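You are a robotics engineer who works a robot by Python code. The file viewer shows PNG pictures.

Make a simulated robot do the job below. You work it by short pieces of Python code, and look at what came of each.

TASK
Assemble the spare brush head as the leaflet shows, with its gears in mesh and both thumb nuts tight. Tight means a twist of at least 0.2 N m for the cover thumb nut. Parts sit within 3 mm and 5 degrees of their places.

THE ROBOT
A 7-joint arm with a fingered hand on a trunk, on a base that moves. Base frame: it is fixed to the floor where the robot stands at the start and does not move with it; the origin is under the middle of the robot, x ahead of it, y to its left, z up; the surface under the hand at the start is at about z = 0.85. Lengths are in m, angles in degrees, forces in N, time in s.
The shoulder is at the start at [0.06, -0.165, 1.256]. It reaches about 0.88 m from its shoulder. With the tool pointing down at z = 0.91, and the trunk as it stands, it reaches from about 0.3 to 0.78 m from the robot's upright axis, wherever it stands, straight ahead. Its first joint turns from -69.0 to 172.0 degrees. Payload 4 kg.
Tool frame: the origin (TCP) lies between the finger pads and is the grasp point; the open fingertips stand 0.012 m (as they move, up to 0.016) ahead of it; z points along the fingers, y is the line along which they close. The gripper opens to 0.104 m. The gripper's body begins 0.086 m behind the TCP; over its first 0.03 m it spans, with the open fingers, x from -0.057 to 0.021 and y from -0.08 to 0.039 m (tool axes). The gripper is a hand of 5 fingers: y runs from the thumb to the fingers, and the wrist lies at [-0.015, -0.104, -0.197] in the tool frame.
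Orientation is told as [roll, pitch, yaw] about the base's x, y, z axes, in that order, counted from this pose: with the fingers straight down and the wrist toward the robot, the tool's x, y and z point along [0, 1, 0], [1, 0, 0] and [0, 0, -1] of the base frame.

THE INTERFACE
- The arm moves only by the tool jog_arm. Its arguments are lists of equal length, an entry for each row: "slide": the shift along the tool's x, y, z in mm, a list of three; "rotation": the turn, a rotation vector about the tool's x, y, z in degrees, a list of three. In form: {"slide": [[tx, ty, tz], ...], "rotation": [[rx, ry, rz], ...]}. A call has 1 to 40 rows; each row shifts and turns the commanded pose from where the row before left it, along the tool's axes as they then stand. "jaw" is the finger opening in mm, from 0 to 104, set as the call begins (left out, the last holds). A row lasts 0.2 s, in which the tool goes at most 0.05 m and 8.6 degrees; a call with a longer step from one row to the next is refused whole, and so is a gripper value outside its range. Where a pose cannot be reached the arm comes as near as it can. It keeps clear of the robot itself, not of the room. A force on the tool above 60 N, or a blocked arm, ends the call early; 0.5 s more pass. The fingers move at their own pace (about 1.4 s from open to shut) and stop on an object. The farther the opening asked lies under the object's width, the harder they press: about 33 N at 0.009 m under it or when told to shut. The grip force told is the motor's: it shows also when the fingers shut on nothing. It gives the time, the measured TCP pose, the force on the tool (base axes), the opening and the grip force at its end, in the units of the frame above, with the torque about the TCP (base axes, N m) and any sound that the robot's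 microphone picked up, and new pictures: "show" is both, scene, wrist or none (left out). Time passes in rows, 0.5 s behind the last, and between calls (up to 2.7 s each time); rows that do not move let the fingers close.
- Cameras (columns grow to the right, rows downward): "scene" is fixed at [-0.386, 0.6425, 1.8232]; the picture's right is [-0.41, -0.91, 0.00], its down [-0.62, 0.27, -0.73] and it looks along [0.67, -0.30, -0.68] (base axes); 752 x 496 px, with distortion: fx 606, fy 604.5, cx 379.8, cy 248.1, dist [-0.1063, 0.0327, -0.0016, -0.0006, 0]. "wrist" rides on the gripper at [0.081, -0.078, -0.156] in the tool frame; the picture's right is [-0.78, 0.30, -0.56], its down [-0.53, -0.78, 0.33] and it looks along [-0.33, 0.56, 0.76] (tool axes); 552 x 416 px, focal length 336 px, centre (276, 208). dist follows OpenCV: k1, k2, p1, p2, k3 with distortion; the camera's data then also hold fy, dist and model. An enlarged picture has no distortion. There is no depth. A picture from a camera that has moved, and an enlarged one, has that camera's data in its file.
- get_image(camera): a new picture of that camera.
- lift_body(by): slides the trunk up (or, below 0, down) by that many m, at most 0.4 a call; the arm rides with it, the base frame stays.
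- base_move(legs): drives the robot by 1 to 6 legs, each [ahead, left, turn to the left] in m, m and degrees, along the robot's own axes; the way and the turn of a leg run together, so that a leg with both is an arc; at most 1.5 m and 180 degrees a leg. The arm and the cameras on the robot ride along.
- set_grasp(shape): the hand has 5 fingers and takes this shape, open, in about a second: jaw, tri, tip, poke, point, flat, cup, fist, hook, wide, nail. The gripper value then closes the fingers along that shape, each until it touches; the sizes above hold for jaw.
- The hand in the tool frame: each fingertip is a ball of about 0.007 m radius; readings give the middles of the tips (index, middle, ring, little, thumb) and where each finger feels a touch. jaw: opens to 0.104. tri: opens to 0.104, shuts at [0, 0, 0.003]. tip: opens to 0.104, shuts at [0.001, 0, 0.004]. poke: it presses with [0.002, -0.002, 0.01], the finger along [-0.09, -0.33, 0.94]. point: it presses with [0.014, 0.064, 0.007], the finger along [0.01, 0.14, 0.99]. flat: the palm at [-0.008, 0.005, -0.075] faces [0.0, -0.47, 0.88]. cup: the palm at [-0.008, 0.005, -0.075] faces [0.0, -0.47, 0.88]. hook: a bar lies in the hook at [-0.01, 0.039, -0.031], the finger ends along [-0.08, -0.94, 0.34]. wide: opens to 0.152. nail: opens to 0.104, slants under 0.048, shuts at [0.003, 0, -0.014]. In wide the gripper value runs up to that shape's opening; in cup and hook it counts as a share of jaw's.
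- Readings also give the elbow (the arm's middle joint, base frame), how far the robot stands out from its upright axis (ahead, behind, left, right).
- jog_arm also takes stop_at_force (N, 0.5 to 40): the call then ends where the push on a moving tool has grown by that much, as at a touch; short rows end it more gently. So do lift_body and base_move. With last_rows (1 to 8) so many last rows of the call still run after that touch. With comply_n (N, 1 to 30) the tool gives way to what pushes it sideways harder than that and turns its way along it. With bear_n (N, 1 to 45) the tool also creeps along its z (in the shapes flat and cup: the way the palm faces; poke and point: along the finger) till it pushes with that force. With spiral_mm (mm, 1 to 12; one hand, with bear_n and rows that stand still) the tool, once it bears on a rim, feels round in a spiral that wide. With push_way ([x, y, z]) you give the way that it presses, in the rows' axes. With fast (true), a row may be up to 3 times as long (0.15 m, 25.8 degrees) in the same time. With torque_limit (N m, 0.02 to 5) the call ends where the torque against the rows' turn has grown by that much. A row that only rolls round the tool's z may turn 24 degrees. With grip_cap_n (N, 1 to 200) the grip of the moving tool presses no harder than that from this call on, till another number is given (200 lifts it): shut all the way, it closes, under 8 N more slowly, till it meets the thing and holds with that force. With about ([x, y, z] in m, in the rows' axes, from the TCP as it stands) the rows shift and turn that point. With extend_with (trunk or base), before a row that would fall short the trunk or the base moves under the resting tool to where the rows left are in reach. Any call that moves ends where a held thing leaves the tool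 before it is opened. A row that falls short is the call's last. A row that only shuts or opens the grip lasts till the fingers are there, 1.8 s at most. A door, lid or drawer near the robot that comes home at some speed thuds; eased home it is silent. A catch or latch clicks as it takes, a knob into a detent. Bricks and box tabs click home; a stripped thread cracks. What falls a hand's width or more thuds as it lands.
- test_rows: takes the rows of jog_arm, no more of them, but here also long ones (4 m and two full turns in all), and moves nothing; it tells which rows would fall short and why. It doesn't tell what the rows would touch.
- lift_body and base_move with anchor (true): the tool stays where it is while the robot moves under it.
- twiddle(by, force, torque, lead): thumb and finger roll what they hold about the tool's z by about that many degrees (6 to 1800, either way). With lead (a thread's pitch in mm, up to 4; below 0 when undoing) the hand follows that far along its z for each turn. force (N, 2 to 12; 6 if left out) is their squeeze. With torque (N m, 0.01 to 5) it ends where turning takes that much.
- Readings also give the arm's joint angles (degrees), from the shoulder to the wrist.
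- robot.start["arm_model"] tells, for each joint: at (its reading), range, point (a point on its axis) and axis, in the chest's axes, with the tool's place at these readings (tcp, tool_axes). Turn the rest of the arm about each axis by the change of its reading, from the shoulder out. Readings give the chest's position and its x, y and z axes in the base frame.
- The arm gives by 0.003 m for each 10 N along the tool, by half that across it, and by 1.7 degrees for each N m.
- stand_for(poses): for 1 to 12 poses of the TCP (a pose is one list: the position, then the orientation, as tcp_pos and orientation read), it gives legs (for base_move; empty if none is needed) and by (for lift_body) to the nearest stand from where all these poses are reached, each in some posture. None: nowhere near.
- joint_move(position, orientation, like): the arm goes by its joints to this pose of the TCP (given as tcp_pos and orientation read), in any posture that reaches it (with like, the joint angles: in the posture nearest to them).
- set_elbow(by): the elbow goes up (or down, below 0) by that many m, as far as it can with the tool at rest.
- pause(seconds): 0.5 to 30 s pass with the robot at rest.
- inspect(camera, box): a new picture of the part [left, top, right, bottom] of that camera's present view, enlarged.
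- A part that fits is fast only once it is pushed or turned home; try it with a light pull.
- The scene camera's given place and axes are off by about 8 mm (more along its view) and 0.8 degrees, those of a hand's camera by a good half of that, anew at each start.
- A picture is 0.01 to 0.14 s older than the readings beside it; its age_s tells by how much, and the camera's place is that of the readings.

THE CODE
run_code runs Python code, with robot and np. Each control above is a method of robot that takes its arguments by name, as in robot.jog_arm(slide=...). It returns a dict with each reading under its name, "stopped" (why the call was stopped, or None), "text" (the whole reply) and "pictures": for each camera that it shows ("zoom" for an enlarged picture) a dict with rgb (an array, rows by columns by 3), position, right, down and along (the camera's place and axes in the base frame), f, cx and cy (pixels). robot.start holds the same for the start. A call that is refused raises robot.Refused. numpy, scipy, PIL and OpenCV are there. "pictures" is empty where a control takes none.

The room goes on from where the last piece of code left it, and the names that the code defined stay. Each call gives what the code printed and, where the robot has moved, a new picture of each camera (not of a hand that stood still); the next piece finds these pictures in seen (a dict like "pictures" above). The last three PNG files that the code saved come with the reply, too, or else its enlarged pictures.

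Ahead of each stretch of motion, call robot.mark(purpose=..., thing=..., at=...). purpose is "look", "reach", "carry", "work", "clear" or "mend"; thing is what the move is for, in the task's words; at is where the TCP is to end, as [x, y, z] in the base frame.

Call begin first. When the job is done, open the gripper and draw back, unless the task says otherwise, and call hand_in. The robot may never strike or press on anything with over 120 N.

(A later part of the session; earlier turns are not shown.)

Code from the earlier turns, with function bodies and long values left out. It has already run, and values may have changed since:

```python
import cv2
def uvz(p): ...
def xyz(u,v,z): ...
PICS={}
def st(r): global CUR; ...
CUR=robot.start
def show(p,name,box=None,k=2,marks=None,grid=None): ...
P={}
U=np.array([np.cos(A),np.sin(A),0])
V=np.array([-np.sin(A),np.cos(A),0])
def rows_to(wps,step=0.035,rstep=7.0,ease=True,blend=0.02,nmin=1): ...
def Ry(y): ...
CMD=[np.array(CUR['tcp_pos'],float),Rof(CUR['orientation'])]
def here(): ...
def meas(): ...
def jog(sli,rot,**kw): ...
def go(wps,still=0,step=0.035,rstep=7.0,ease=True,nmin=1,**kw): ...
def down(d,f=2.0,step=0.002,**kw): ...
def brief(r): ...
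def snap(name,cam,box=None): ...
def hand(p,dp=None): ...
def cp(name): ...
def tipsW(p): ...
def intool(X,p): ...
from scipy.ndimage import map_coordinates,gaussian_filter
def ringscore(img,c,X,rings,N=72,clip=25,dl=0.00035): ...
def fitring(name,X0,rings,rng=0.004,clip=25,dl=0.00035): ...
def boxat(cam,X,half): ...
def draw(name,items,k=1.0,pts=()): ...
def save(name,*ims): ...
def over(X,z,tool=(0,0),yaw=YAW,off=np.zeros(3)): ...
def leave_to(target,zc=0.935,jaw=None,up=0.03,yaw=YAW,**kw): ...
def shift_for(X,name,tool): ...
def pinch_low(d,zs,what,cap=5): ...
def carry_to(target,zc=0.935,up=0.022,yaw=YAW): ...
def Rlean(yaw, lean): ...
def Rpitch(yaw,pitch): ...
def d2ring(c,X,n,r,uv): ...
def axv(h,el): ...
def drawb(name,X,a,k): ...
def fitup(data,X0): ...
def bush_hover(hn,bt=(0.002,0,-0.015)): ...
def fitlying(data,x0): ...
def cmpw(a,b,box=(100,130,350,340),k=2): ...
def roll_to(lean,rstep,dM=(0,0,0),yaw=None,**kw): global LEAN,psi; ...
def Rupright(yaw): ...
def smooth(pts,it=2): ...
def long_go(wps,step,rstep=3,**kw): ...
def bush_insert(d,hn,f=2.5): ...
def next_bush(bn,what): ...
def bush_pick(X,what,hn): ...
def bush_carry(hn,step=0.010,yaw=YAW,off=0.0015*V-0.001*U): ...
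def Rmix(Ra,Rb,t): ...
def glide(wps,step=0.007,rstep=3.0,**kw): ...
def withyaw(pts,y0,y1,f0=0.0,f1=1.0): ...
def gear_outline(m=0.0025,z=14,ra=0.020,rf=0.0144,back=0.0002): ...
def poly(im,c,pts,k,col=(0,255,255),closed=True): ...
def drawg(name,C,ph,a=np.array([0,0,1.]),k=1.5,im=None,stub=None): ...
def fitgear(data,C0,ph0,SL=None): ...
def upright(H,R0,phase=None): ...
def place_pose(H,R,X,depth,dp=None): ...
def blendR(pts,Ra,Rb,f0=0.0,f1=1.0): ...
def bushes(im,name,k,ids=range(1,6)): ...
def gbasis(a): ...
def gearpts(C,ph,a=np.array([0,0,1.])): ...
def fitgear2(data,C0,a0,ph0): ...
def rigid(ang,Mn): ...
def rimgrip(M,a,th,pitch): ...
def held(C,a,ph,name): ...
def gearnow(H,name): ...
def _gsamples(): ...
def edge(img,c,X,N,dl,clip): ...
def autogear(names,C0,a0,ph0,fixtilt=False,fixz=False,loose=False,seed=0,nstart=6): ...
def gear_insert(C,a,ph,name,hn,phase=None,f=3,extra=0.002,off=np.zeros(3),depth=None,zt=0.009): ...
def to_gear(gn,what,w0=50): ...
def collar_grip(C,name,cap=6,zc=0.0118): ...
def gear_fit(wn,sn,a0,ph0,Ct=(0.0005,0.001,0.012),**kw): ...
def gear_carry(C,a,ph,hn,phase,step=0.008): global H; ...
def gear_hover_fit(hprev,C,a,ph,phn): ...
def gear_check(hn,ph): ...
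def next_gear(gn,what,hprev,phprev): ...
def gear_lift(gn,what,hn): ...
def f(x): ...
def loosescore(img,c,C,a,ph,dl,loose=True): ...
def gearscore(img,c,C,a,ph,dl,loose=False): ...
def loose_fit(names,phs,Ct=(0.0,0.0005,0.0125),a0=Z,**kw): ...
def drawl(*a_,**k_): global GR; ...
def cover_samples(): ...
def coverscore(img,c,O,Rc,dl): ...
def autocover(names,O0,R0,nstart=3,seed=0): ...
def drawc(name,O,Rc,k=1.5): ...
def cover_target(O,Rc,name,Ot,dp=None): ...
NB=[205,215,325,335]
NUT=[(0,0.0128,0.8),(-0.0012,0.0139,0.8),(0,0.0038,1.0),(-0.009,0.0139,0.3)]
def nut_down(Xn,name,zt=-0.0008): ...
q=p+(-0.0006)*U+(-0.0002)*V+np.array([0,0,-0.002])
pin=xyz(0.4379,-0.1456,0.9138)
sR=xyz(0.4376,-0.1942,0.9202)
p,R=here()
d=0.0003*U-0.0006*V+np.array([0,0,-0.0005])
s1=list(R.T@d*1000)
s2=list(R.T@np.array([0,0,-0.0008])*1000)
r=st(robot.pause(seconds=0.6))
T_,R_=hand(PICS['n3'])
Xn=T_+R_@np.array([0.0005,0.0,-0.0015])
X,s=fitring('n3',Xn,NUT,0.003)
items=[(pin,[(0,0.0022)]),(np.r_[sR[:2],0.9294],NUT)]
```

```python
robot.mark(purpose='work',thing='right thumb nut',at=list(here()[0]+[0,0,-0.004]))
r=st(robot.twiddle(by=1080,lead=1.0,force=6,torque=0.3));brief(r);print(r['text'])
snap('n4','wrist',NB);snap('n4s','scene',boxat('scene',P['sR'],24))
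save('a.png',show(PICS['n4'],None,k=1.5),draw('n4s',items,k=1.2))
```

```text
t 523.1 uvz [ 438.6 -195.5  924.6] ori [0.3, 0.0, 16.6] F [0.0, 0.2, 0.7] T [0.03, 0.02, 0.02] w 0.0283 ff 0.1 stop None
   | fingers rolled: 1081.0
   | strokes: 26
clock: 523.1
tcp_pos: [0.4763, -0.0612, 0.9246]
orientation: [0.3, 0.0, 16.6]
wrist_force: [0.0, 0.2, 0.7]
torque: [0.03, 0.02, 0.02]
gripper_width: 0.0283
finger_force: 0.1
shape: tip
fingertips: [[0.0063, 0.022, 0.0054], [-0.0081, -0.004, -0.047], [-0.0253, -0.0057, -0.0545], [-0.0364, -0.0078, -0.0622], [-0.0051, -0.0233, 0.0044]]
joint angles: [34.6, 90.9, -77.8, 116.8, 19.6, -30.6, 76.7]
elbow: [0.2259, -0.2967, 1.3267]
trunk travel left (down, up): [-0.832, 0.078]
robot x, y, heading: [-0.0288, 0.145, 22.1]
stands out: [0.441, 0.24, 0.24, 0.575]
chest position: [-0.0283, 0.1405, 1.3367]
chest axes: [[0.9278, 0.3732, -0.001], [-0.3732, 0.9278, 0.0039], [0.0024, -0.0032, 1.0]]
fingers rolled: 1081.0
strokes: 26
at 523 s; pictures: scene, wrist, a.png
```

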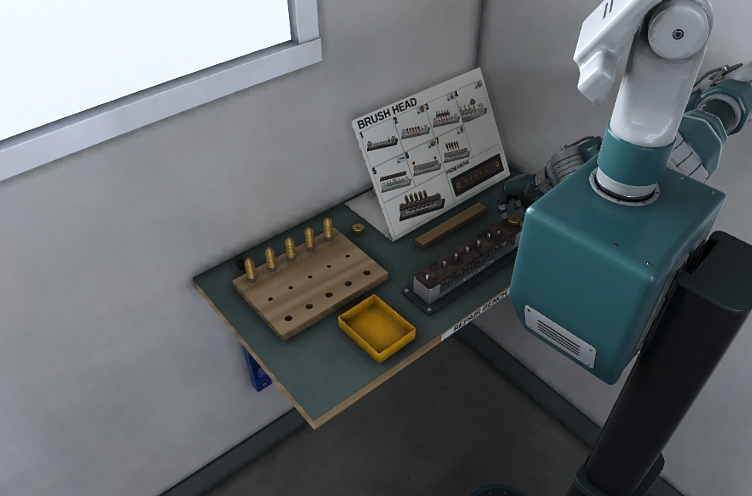

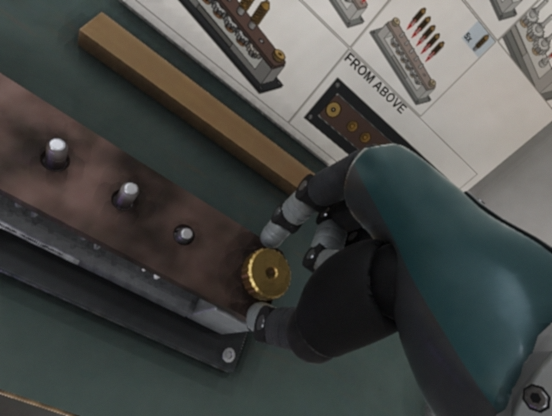

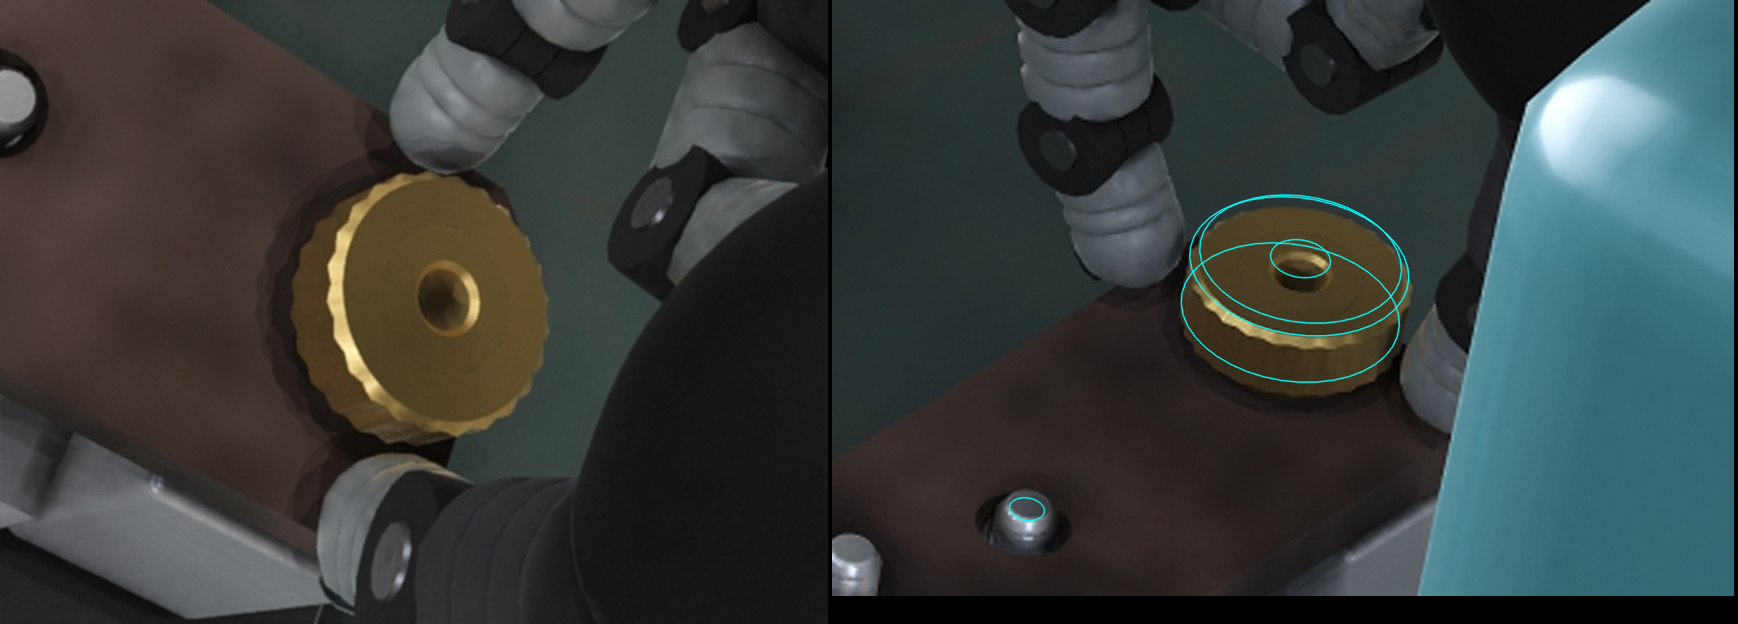

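```python
CMD[0]=CMD[0]+np.array([0,0,-0.003])
p,R=here()
r=jog([list(R.T@np.array([0,0,2.0]))],[[0,0,0]],grip_cap_n=200,jaw=32)
r=st(robot.twiddle(by=720,lead=1.25,force=8,torque=0.3));brief(r)
snap('n5','wrist',NB);snap('n5s','scene',boxat('scene',P['sR'],24))
save('a.png',show(PICS['n5'],None,k=1.5),draw('n5s',items,k=1.2))
```

```text
t 523.8 uvz [ 438.4 -196.4  926.8] ori [0.3, 0.0, 16.7] F [-0.1, 0.9, -0.1] T [-0.01, 0.01, 0.02] w 0.0318 ff 0.0 stop None
   cmd [ 434.6502 -195.8163  926.8179] read-cmd [ 3.7 -0.5 -0. ] [0.38 0.03 0.45]
t 598.5 uvz [ 434.9 -183.1  924.7] ori [-1.3, 0.4, -93.7] F [0.2, -0.5, 0.0] T [-0.01, 0.04, -0.02] w 0.055 ff 0.2 stop None
   | mean force: [-0.7, 0.4, 0.09]
   | fingers rolled: 552.0
   | strokes: 12
at 599 s; pictures: scene, wrist, a.png
```

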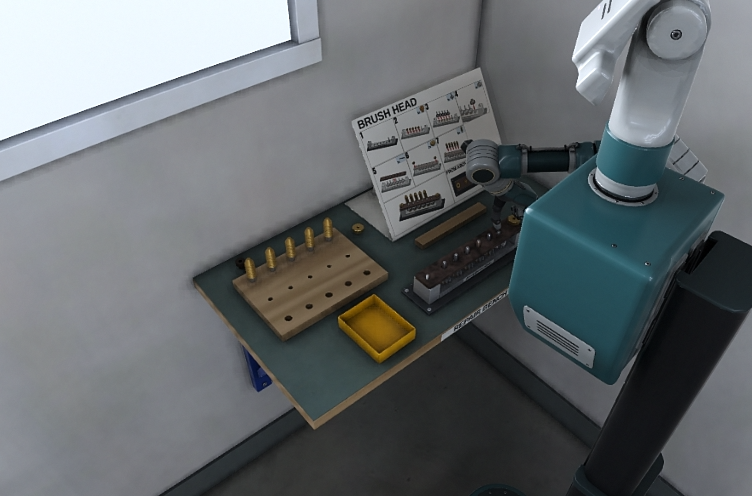

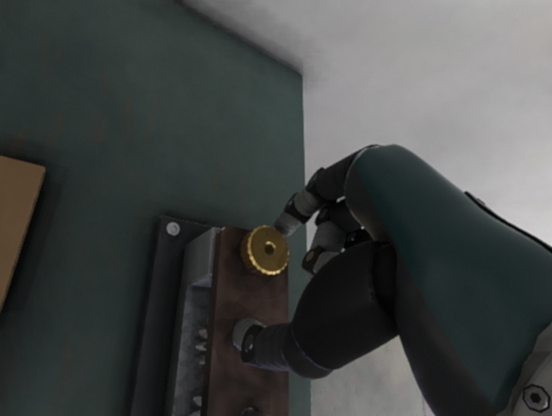

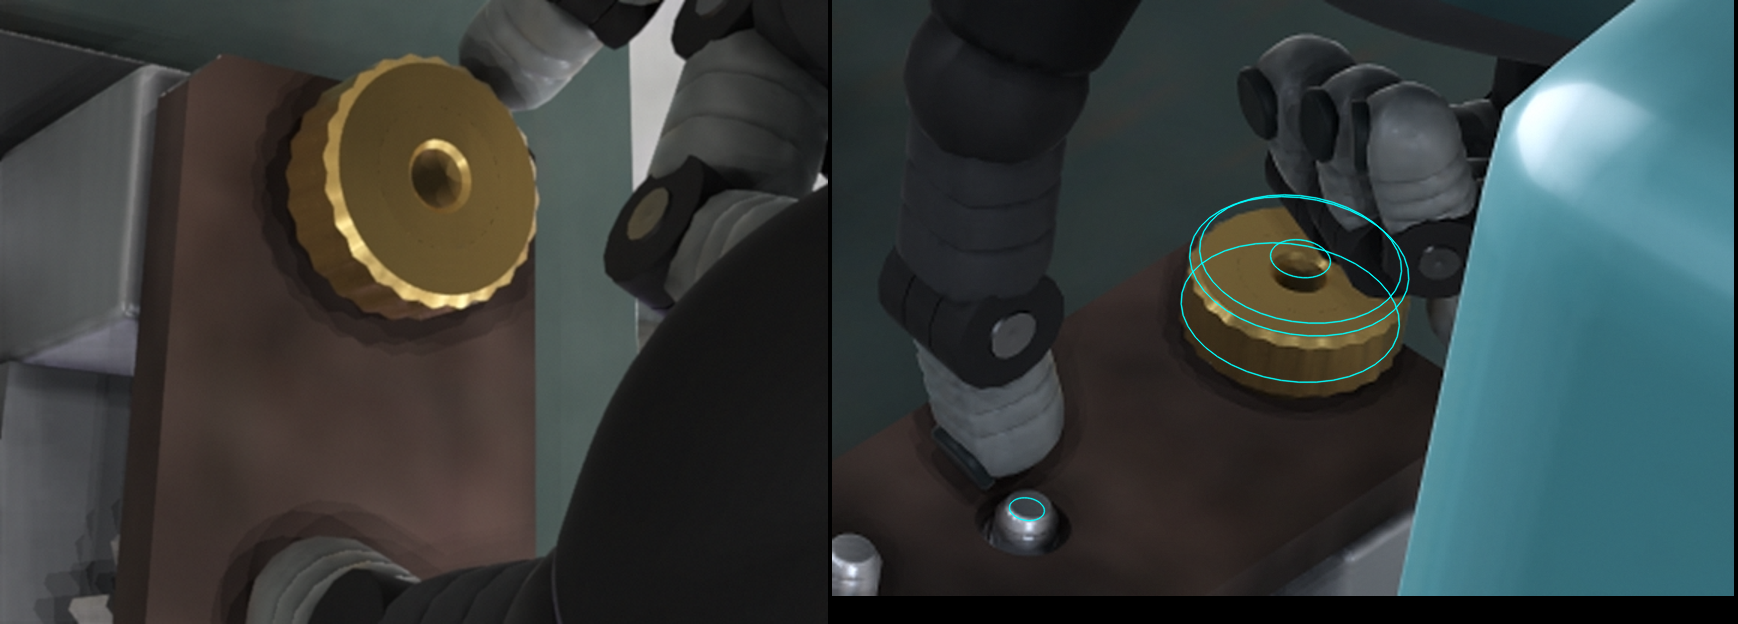

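```python
print(r['text'])
a=PICS['n4s']['rgb'];b=PICS['n5s']['rgb'];c=PICS['n3s']['rgb']
print(a.shape)
save('a.png',*[cv2.resize(i[130:350,270:520],None,fx=2.5,fy=2.5,interpolation=cv2.INTER_CUBIC) for i in (c,a,b)])
snap('sc','scene',[330,120,560,330])
save('b.png',show(PICS['sc'],None,k=1.5))
```

```text
clock: 598.5
tcp_pos: [0.4692, -0.0504, 0.9247]
orientation: [-1.3, 0.4, -93.7]
wrist_force: [0.2, -0.5, 0.0]
mean force: [-0.7, 0.4, 0.09]
torque: [-0.01, 0.04, -0.02]
gripper_width: 0.055
finger_force: 0.2
shape: tip
fingertips: [[-0.0004, 0.0337, 0.0046], [-0.0082, -0.0043, -0.0465], [-0.0249, -0.007, -0.0567], [-0.0364, -0.0078, -0.0622], [0.0002, -0.035, 0.0032]]
joint angles: [28.9, 58.4, -49.7, 105.0, 42.6, -115.7, 150.1]
elbow: [0.2876, -0.2078, 1.1756]
trunk travel left (down, up): [-0.832, 0.078]
robot x, y, heading: [-0.0288, 0.145, 22.1]
stands out: [0.487, 0.24, 0.24, 0.529]
chest position: [-0.0273, 0.143, 1.337]
chest axes: [[0.9277, 0.3732, -0.0017], [-0.3732, 0.9277, 0.0033], [0.0028, -0.0025, 1.0]]
fingers rolled: 552.0
strokes: 12
(497, 752, 3)
at 599 s; pictures: a.png, b.png
```

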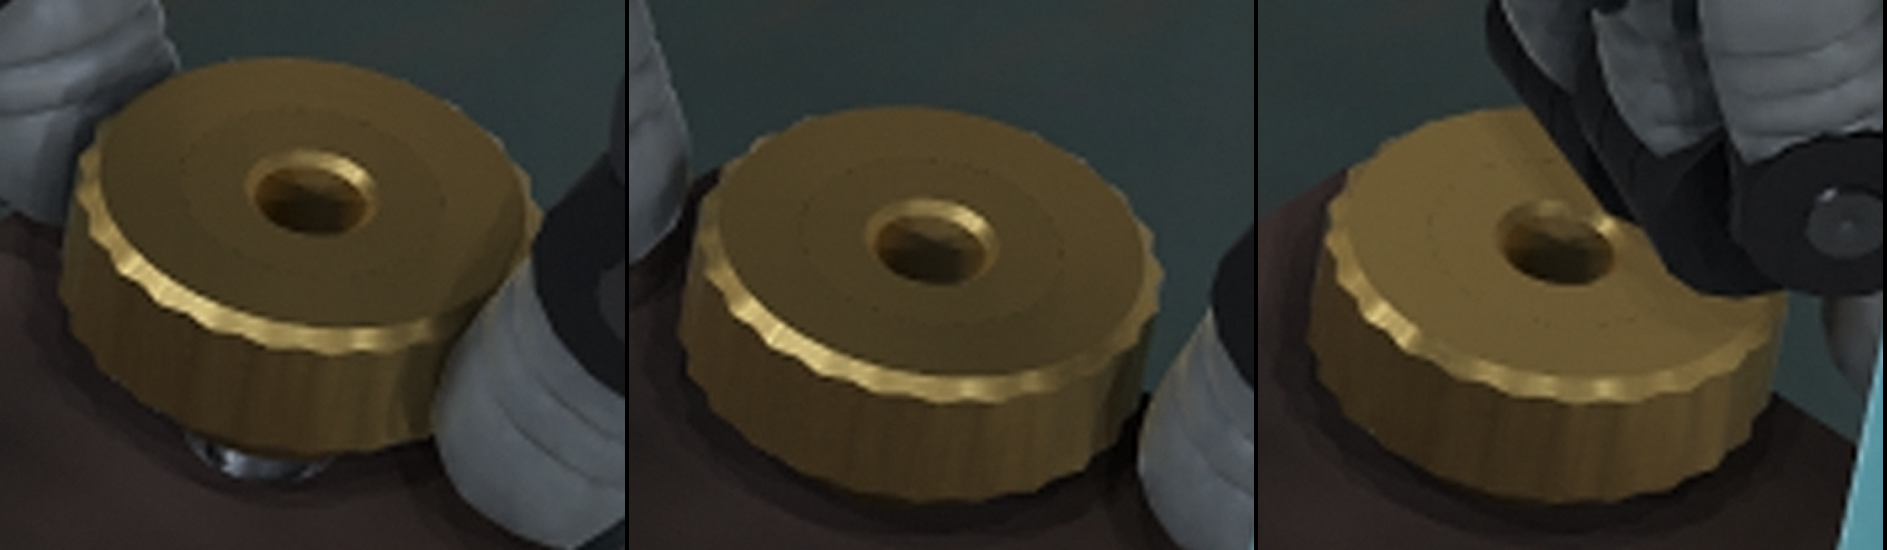

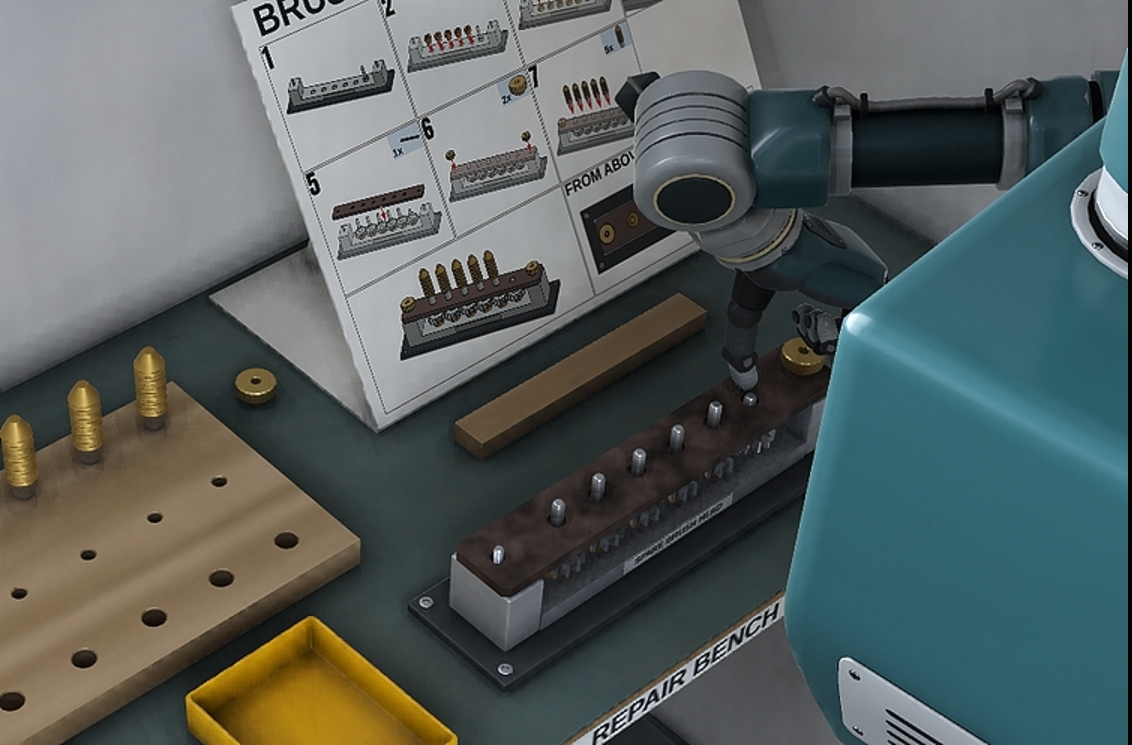

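```python
from scipy.optimize import minimize
def fit3(names,X0,rings):
    data=[(cp(n),gaussian_filter(PICS[n]['rgb'].astype(np.float32),(0.8,0.8,0))) for n in names]
    best=None
    for dz in (-0.001,0,0.001):
        o=minimize(lambda x:-sum(ringscore(img,c,X0+x/1000,rings,144,25,0.00025) for c,img in data),[0,0,dz*1000],method='Nelder-Mead',options=dict(xatol=0.01,fatol=0.001,initial_simplex=np.array([0,0,dz*1000])+np.vstack([np.zeros(3),np.eye(3)*0.4])))
        if best is None or o.fun<best.fun:best=o
    return X0+best.x/1000,-best.fun
for z in (0.9255,0.9265,0.9275):
    X0=xyz(0.438,-0.1952,z)
    print(z,[(n,(uvz(fitring(n,X0,NUT,0.003)[0])*1000).round(1)) for n in ('n4','n5','n4s','n5s')])
for z in (0.929,0.930,0.931):
    X0=xyz(0.438,-0.1952,z)
    print(z,[(n,(uvz(fitring(n,X0,NUT,0.003)[0])*1000).round(1)) for n in ('n1','n3','n3s')])
snap('nl','scene',boxat('scene',P['nutL'],24))
print(uvz(P['nutL'])*1000,uvz(fitring('nl',P['nutL'],NUT,0.003)[0])*1000)
save('a.png',draw('nl',[(P['nutL'],NUT)],k=1.2),show(PICS['nl'],None,k=1.2))
```

```text
0.9255 [('n4', array([ 438.2, -194.8,  925.5])), ('n5', array([ 436.1, -195.9,  925.5])), ('n4s', array([ 438.6, -196.3,  925.5])), ('n5s', array([ 438.6, -196. ,  925.5]))]
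0.9265 [('n4', array([ 437.7, -194.4,  926.5])), ('n5', array([ 436.7, -195.5,  926.5])), ('n4s', array([ 437.9, -195.2,  926.5])), ('n5s', array([ 437.9, -195. ,  926.5]))]
0.9275 [('n4', array([ 437.3, -193.8,  927.5])), ('n5', array([ 437.4, -195.1,  927.5])), ('n4s', array([ 437.2, -194.2,  927.5])), ('n5s', array([ 437.2, -194.1,  927.5]))]
0.929 [('n1', array([ 438.2, -195.7,  929. ])), ('n3', array([ 438.3, -196.5,  929. ])), ('n3s', array([ 438.9, -196.7,  929. ]))]
0.93 [('n1', array([ 437.8, -195.1,  930. ])), ('n3', array([ 437.8, -196. ,  930. ])), ('n3s', array([ 438.2, -195.7,  930. ]))]
0.931 [('n1', array([ 437.3, -194.6,  931. ])), ('n3', array([ 437.3, -195.5,  931. ])), ('n3s', array([ 437.5, -194.7,  931. ]))]
[703.343   56.748  863.6909] [703.8197  56.9269 863.6909]
at 599 s; pictures: a.png
```

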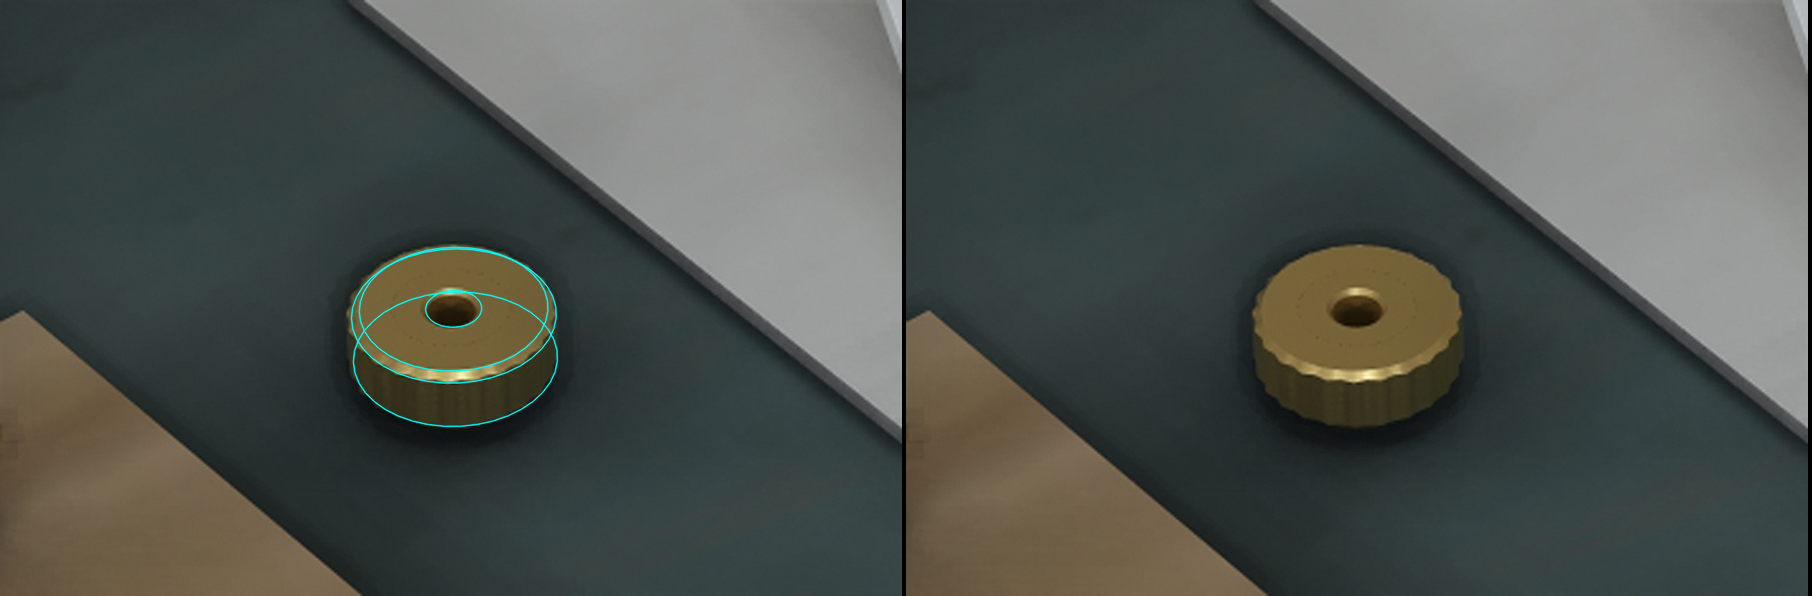

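```python
pm,Rm=meas();CMD[0]=pm-xyz(0.002,0,0)+xyz(0,0,0);CMD[1]=Rm
print(uvz(CMD[0])*1000)
NR=xyz(0.4377,-0.1948,0.9268)
tgt=xyz(0.4345,-0.1945,0.950)
p,R=here()
wps=[(p+[0,0,0.022],R),(tgt,Ry(16.3))]
s,ro=rows_to(wps,step=0.012,rstep=7.5)
print(len(s),robot.test_rows(slide=s,rotation=ro)['text'])
robot.mark(purpose='mend',thing='right thumb nut',at=list(tgt))
r=go(wps,step=0.012,rstep=7.5)
print(r['joint angles'],uvz(r['elbow'])*1000)
```

```text
[ 432.9273 -183.1038  924.7   ]
19 every row is in reach
fingertips at the last pose, as now bent (base frame): [[0.507, -0.051, 0.946], [0.472, -0.069, 0.997], [0.474, -0.086, 1.006], [0.476, -0.097, 1.012], [0.44, -0.07, 0.947]]
t 602.7 uvz [ 437.3 -192.8  951.4] ori [-0.2, -0.1, 15.9] F [-0.8, -0.2, 0.1] T [0.0, 0.02, -0.03] w 0.0546 ff 0.0 stop None
   cmd [ 434.5 -194.5  950. ] read-cmd [2.8 1.7 1.4] [-0.16 -0.15 -0.4 ]
[23.4, 93.9, -64.4, 120.5, 22.6, -32.7, 76.1] [ 124.1488 -350.0393 1347.    ]
at 603 s; pictures: scene, wrist
```

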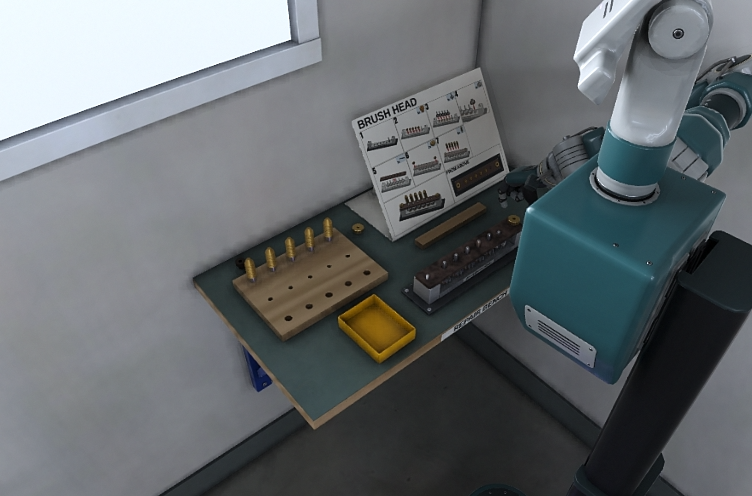

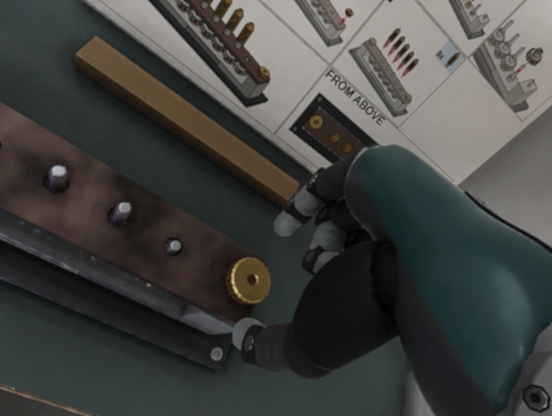

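```python
r=st(robot.set_grasp(shape='tri'))
snap('t0','wrist',[190,220,320,340])
X,s=fitring('t0',NR,NUT,0.003);print(uvz(X)*1000,s,intool(X,PICS['t0'])*1000)
T_,R_=hand(PICS['t0']);p,R=here()
dR=Ry(16.7)@R_.T;Rn=dR@R
q=p+(X-(T_+R_@np.array([0.0,-0.0005,-0.001])))
print('move',uvz(q-p)*1000)
assert np.linalg.norm((q-p)[:2])<0.006 and -0.03<(q-p)[2]<-0.015
robot.mark(purpose='reach',thing='right thumb nut',at=list(q))
go([(q+[0,0,0.012],Rn),(q+[0,0,0.003],Rn)],step=0.006,jaw=42)
r=down(0.003,3.0,0.0015)
snap('t1','wrist',NB)
X,s=fitring('t1',NR,NUT,0.003);print(uvz(X)*1000,s,intool(X,PICS['t1'])*1000,r['fingertips'])
save('a.png',draw('t1',[(X,NUT)],k=1.5))
```

```text
[ 437.768  -194.7725  926.8   ] 64.1047134399414 [-1.4983  0.662  22.9102]
move [  1.1941  -1.5548 -23.905 ]
t 605.2 uvz [ 436.8 -196.5  929.7] ori [0.0, 0.0, 16.9] F [-0.6, 0.0, -0.2] T [0.01, -0.02, 0.05] w 0.0414 ff 0.0 stop None
   cmd [ 435.6941 -196.0548  929.095 ] read-cmd [ 1.1 -0.4  0.6] [-0.05 -0.16 -0.31]
t 605.9 uvz [ 438.1 -196.6  928.4] ori [0.0, 0.0, 16.9] F [0.1, -0.9, 0.1] T [-0.02, -0.03, -0.02] w 0.0417 ff 0.0 stop None
   cmd [ 435.6941 -196.0548  926.095 ] read-cmd [ 2.4 -0.5  2.3] [-0.05 -0.16 -0.31]
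[ 437.0158 -195.1796  926.8   ] 62.238929748535156 [ 0.7281 -0.8302 -0.169 ] [[0.0074, 0.0281, 0.004], [-0.0089, 0.0283, 0.0037], [-0.0249, -0.007, -0.0567], [-0.0364, -0.0078, -0.0622], [0.0006, -0.0292, 0.0027]]
at 606 s; pictures: scene, wrist, a.png
```

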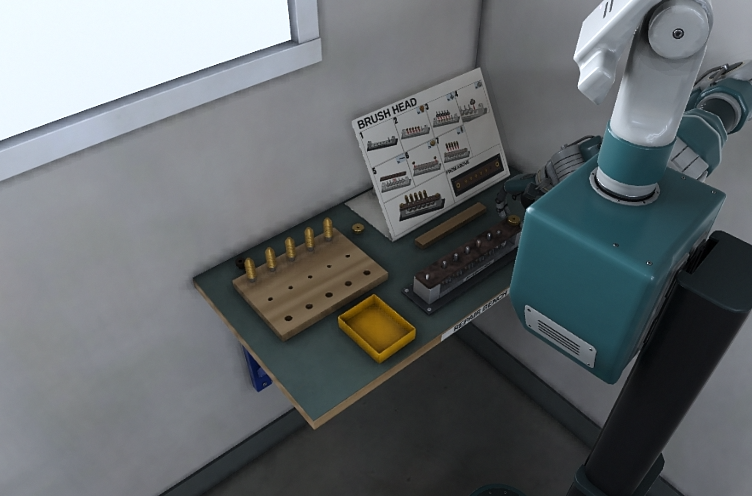

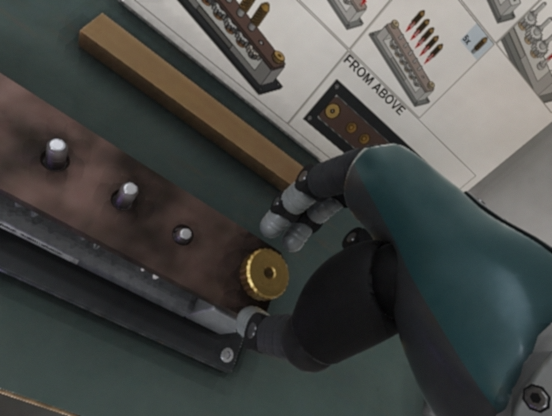

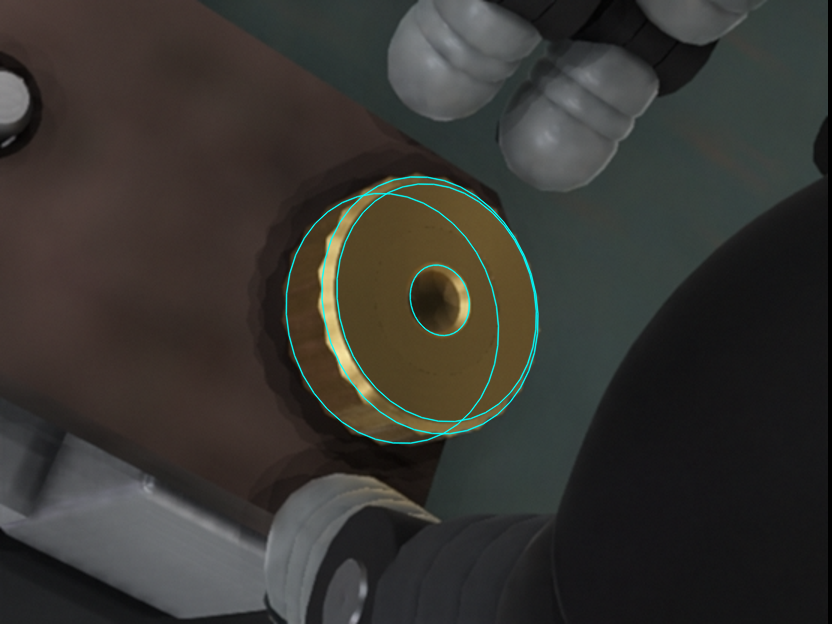

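```python
r=jog([[0.7,-0.2,1.2]]+[[0,0,0]]*4,[[0,0,0]]*5,jaw=0,grip_cap_n=25)
def tq(n=5):
    out=[]
    for i in range(n):
        r=st(robot.pause(seconds=0.5));out.append(r['torque']+r['wrist_force'])
    return np.array(out)
print(r['fingertips'])
snap('t2','wrist',NB);snap('t2s','scene',boxat('scene',P['sR'],24))
save('a.png',show(PICS['t2'],None,k=1.5),show(PICS['t2s'],None,k=1.2))
```

```text
t 607.4 uvz [ 439.5 -195.6  923.3] ori [0.0, 0.0, 16.9] F [0.6, 0.5, -0.1] T [0.02, 0.01, -0.01] w 0.0205 ff 17.1 stop None
   | mean force: [0.22, 0.17, 0.09]
   | touch: [[0.0071, 0.0114, 0.004], [-0.0075, 0.0107, 0.0042], -, -, [-0.0007, -0.0155, 0.0033]]
   cmd [ 435.4851 -195.3547  924.8965] read-cmd [ 4.1 -0.2 -1.6] [-0.05 -0.16 -0.31]
[[0.0084, 0.0148, 0.0034], [-0.0092, 0.0142, 0.0041], [-0.0256, -0.007, -0.057], [-0.0362, -0.0081, -0.0625], [0.001, -0.0198, 0.0036]]
at 607 s; pictures: scene, wrist, a.png
```

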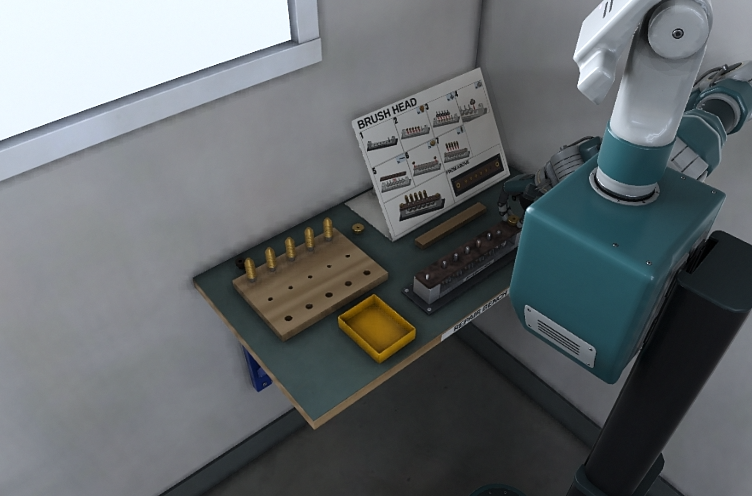

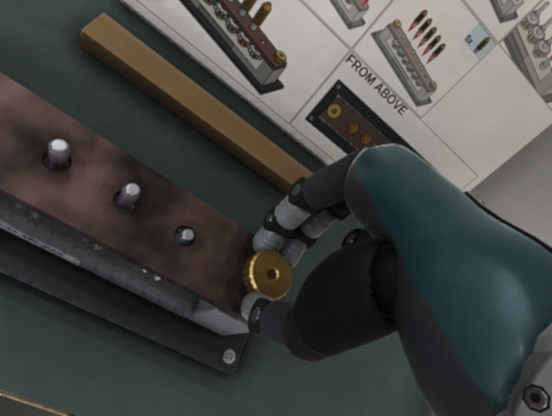

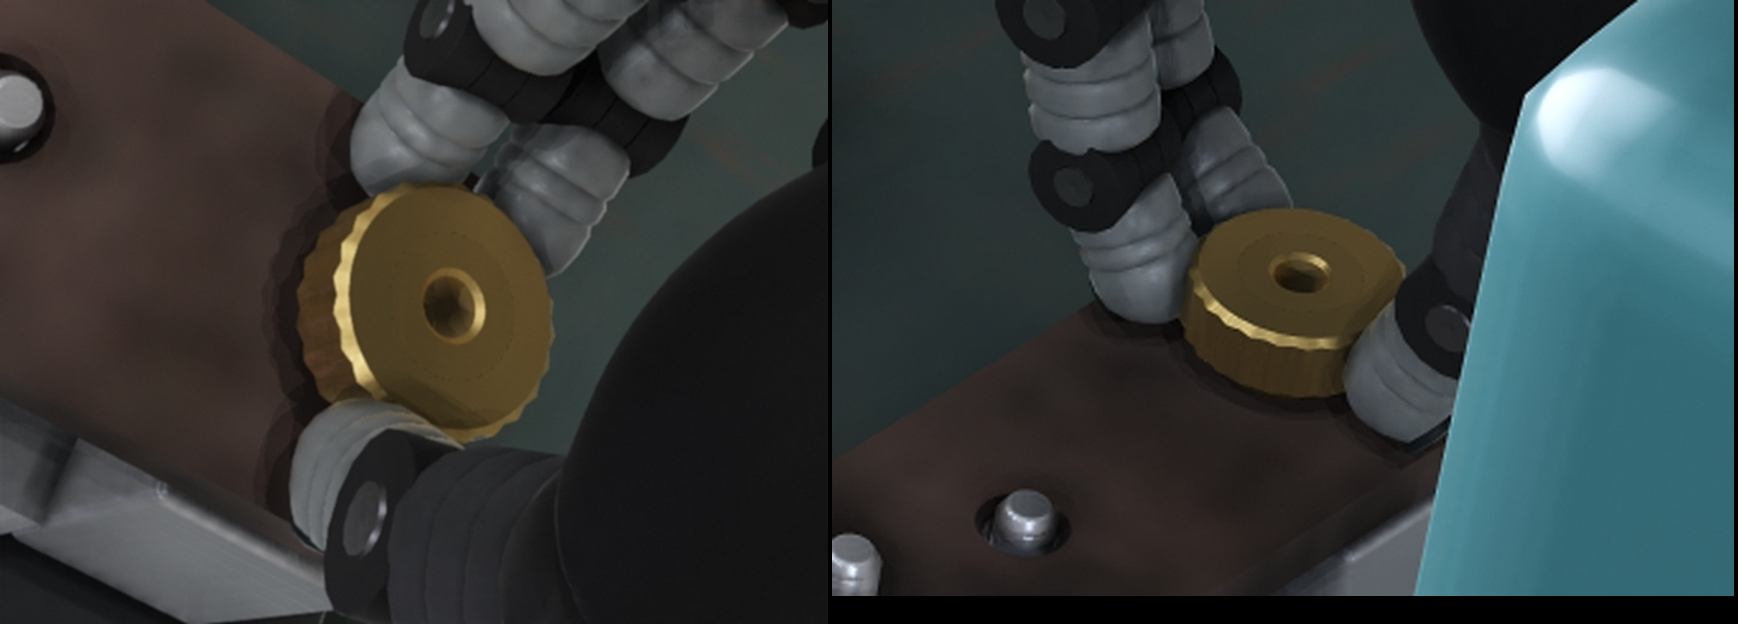

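```python
robot.mark(purpose='work',thing='right thumb nut',at=list(here()[0]))
r=jog([[0,0,0]]*12,[[0,0,2.5]]*12,torque_limit=0.3)
print(r['fingertips'])
snap('t3','wrist',NB);snap('t3s','scene',boxat('scene',P['sR'],24))
save('a.png',show(PICS['t3'],None,k=1.5),show(PICS['t3s'],None,k=1.2))
```

```text
t 611.0 uvz [ 438.  -195.4  924.2] ori [0.1, 0.0, -12.7] F [3.0, 1.3, 0.2] T [0.0, -0.04, 0.24] w 0.0181 ff 24.8 stop None
   | touch: [[0.0074, 0.011, 0.0042], [-0.0095, 0.0112, 0.0032], -, -, [0.0009, -0.0138, 0.0016]]
   cmd [ 435.4851 -195.3547  924.8965] read-cmd [ 2.5 -0.1 -0.7] [ 0.05 -0.18  0.09]
[[0.0084, 0.0148, 0.0034], [-0.0111, 0.0139, 0.0033], [-0.025, -0.0048, -0.0672], [-0.0366, -0.0055, -0.0703], [-0.0002, -0.0177, 0.002]]
at 611 s; pictures: scene, wrist, a.png
```

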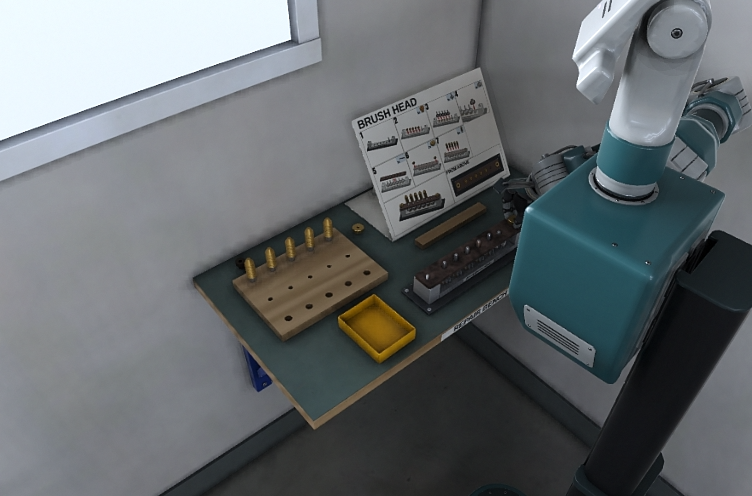

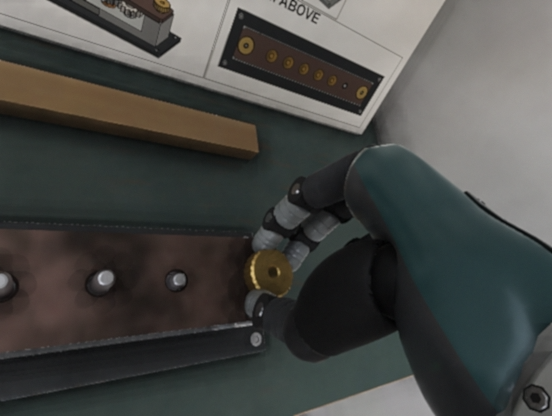

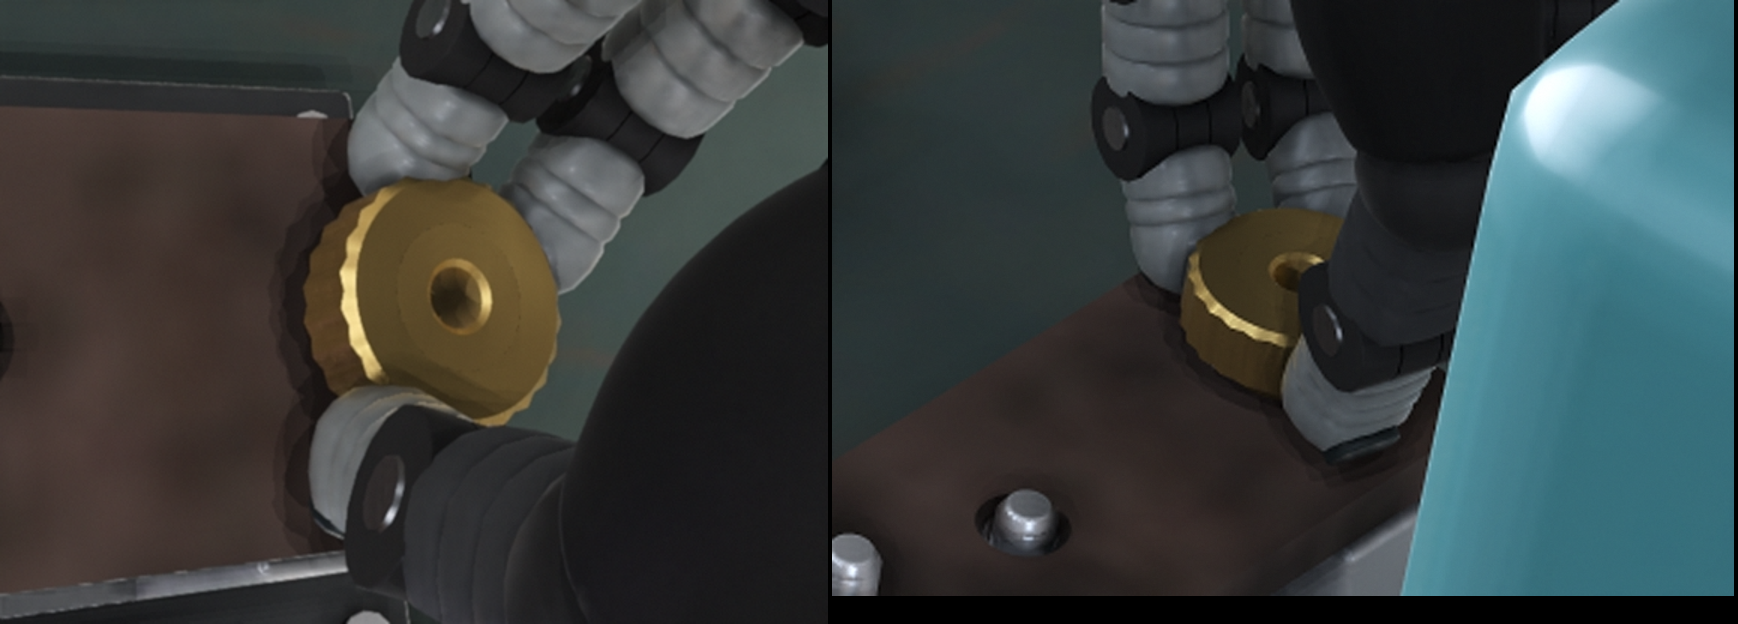

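```python
t=tq(4);print(t[:,2],t.mean(0).round(3))
r=jog([[0,0,0]]*4,[[0,0,1.875]]*4,torque_limit=0.12)
t=tq(4);print(t[:,2],t.mean(0).round(3),CUR['fingertips'],CUR['finger_force'])
snap('t4','wrist',NB);snap('t4s','scene',boxat('scene',P['sR'],24))
save('a.png',*[cv2.resize(PICS[n]['rgb'][160:350,270:500],None,fx=2.6,fy=2.6,interpolation=cv2.INTER_CUBIC) for n in ('t2s','t3s','t4s')])
save('b.png',*[cv2.resize(PICS[n]['rgb'][100:310,180:400],None,fx=2.6,fy=2.6,interpolation=cv2.INTER_CUBIC) for n in ('t2','t3','t4')])
```

```text
[0.23 0.2  0.21 0.21] [-0.    -0.05   0.212  2.05  -0.025  0.05 ]
t 614.3 uvz [ 437.9 -195.8  924.2] ori [0.1, 0.1, -20.2] F [2.9, -0.9, -1.0] T [0.02, -0.04, 0.17] w 0.0178 ff 25.2 stop None
   | touch: [[0.0071, 0.0108, 0.0027], [-0.0076, 0.0107, 0.0029], -, -, [0.0005, -0.0143, 0.0022]]
   cmd [ 435.4851 -195.3547  924.8965] read-cmd [ 2.4 -0.4 -0.7] [ 0.08 -0.1   0.09]
[0.13 0.18 0.18 0.15] [ 0.002 -0.035  0.16   2.35  -2.875  0.525] [[0.008, 0.0153, 0.0036], [-0.0083, 0.0144, 0.003], [-0.025, -0.0048, -0.0672], [-0.0366, -0.0055, -0.0703], [-0.0004, -0.0189, 0.0022]] 25.2
at 616 s; pictures: scene, wrist, a.png, b.png
```

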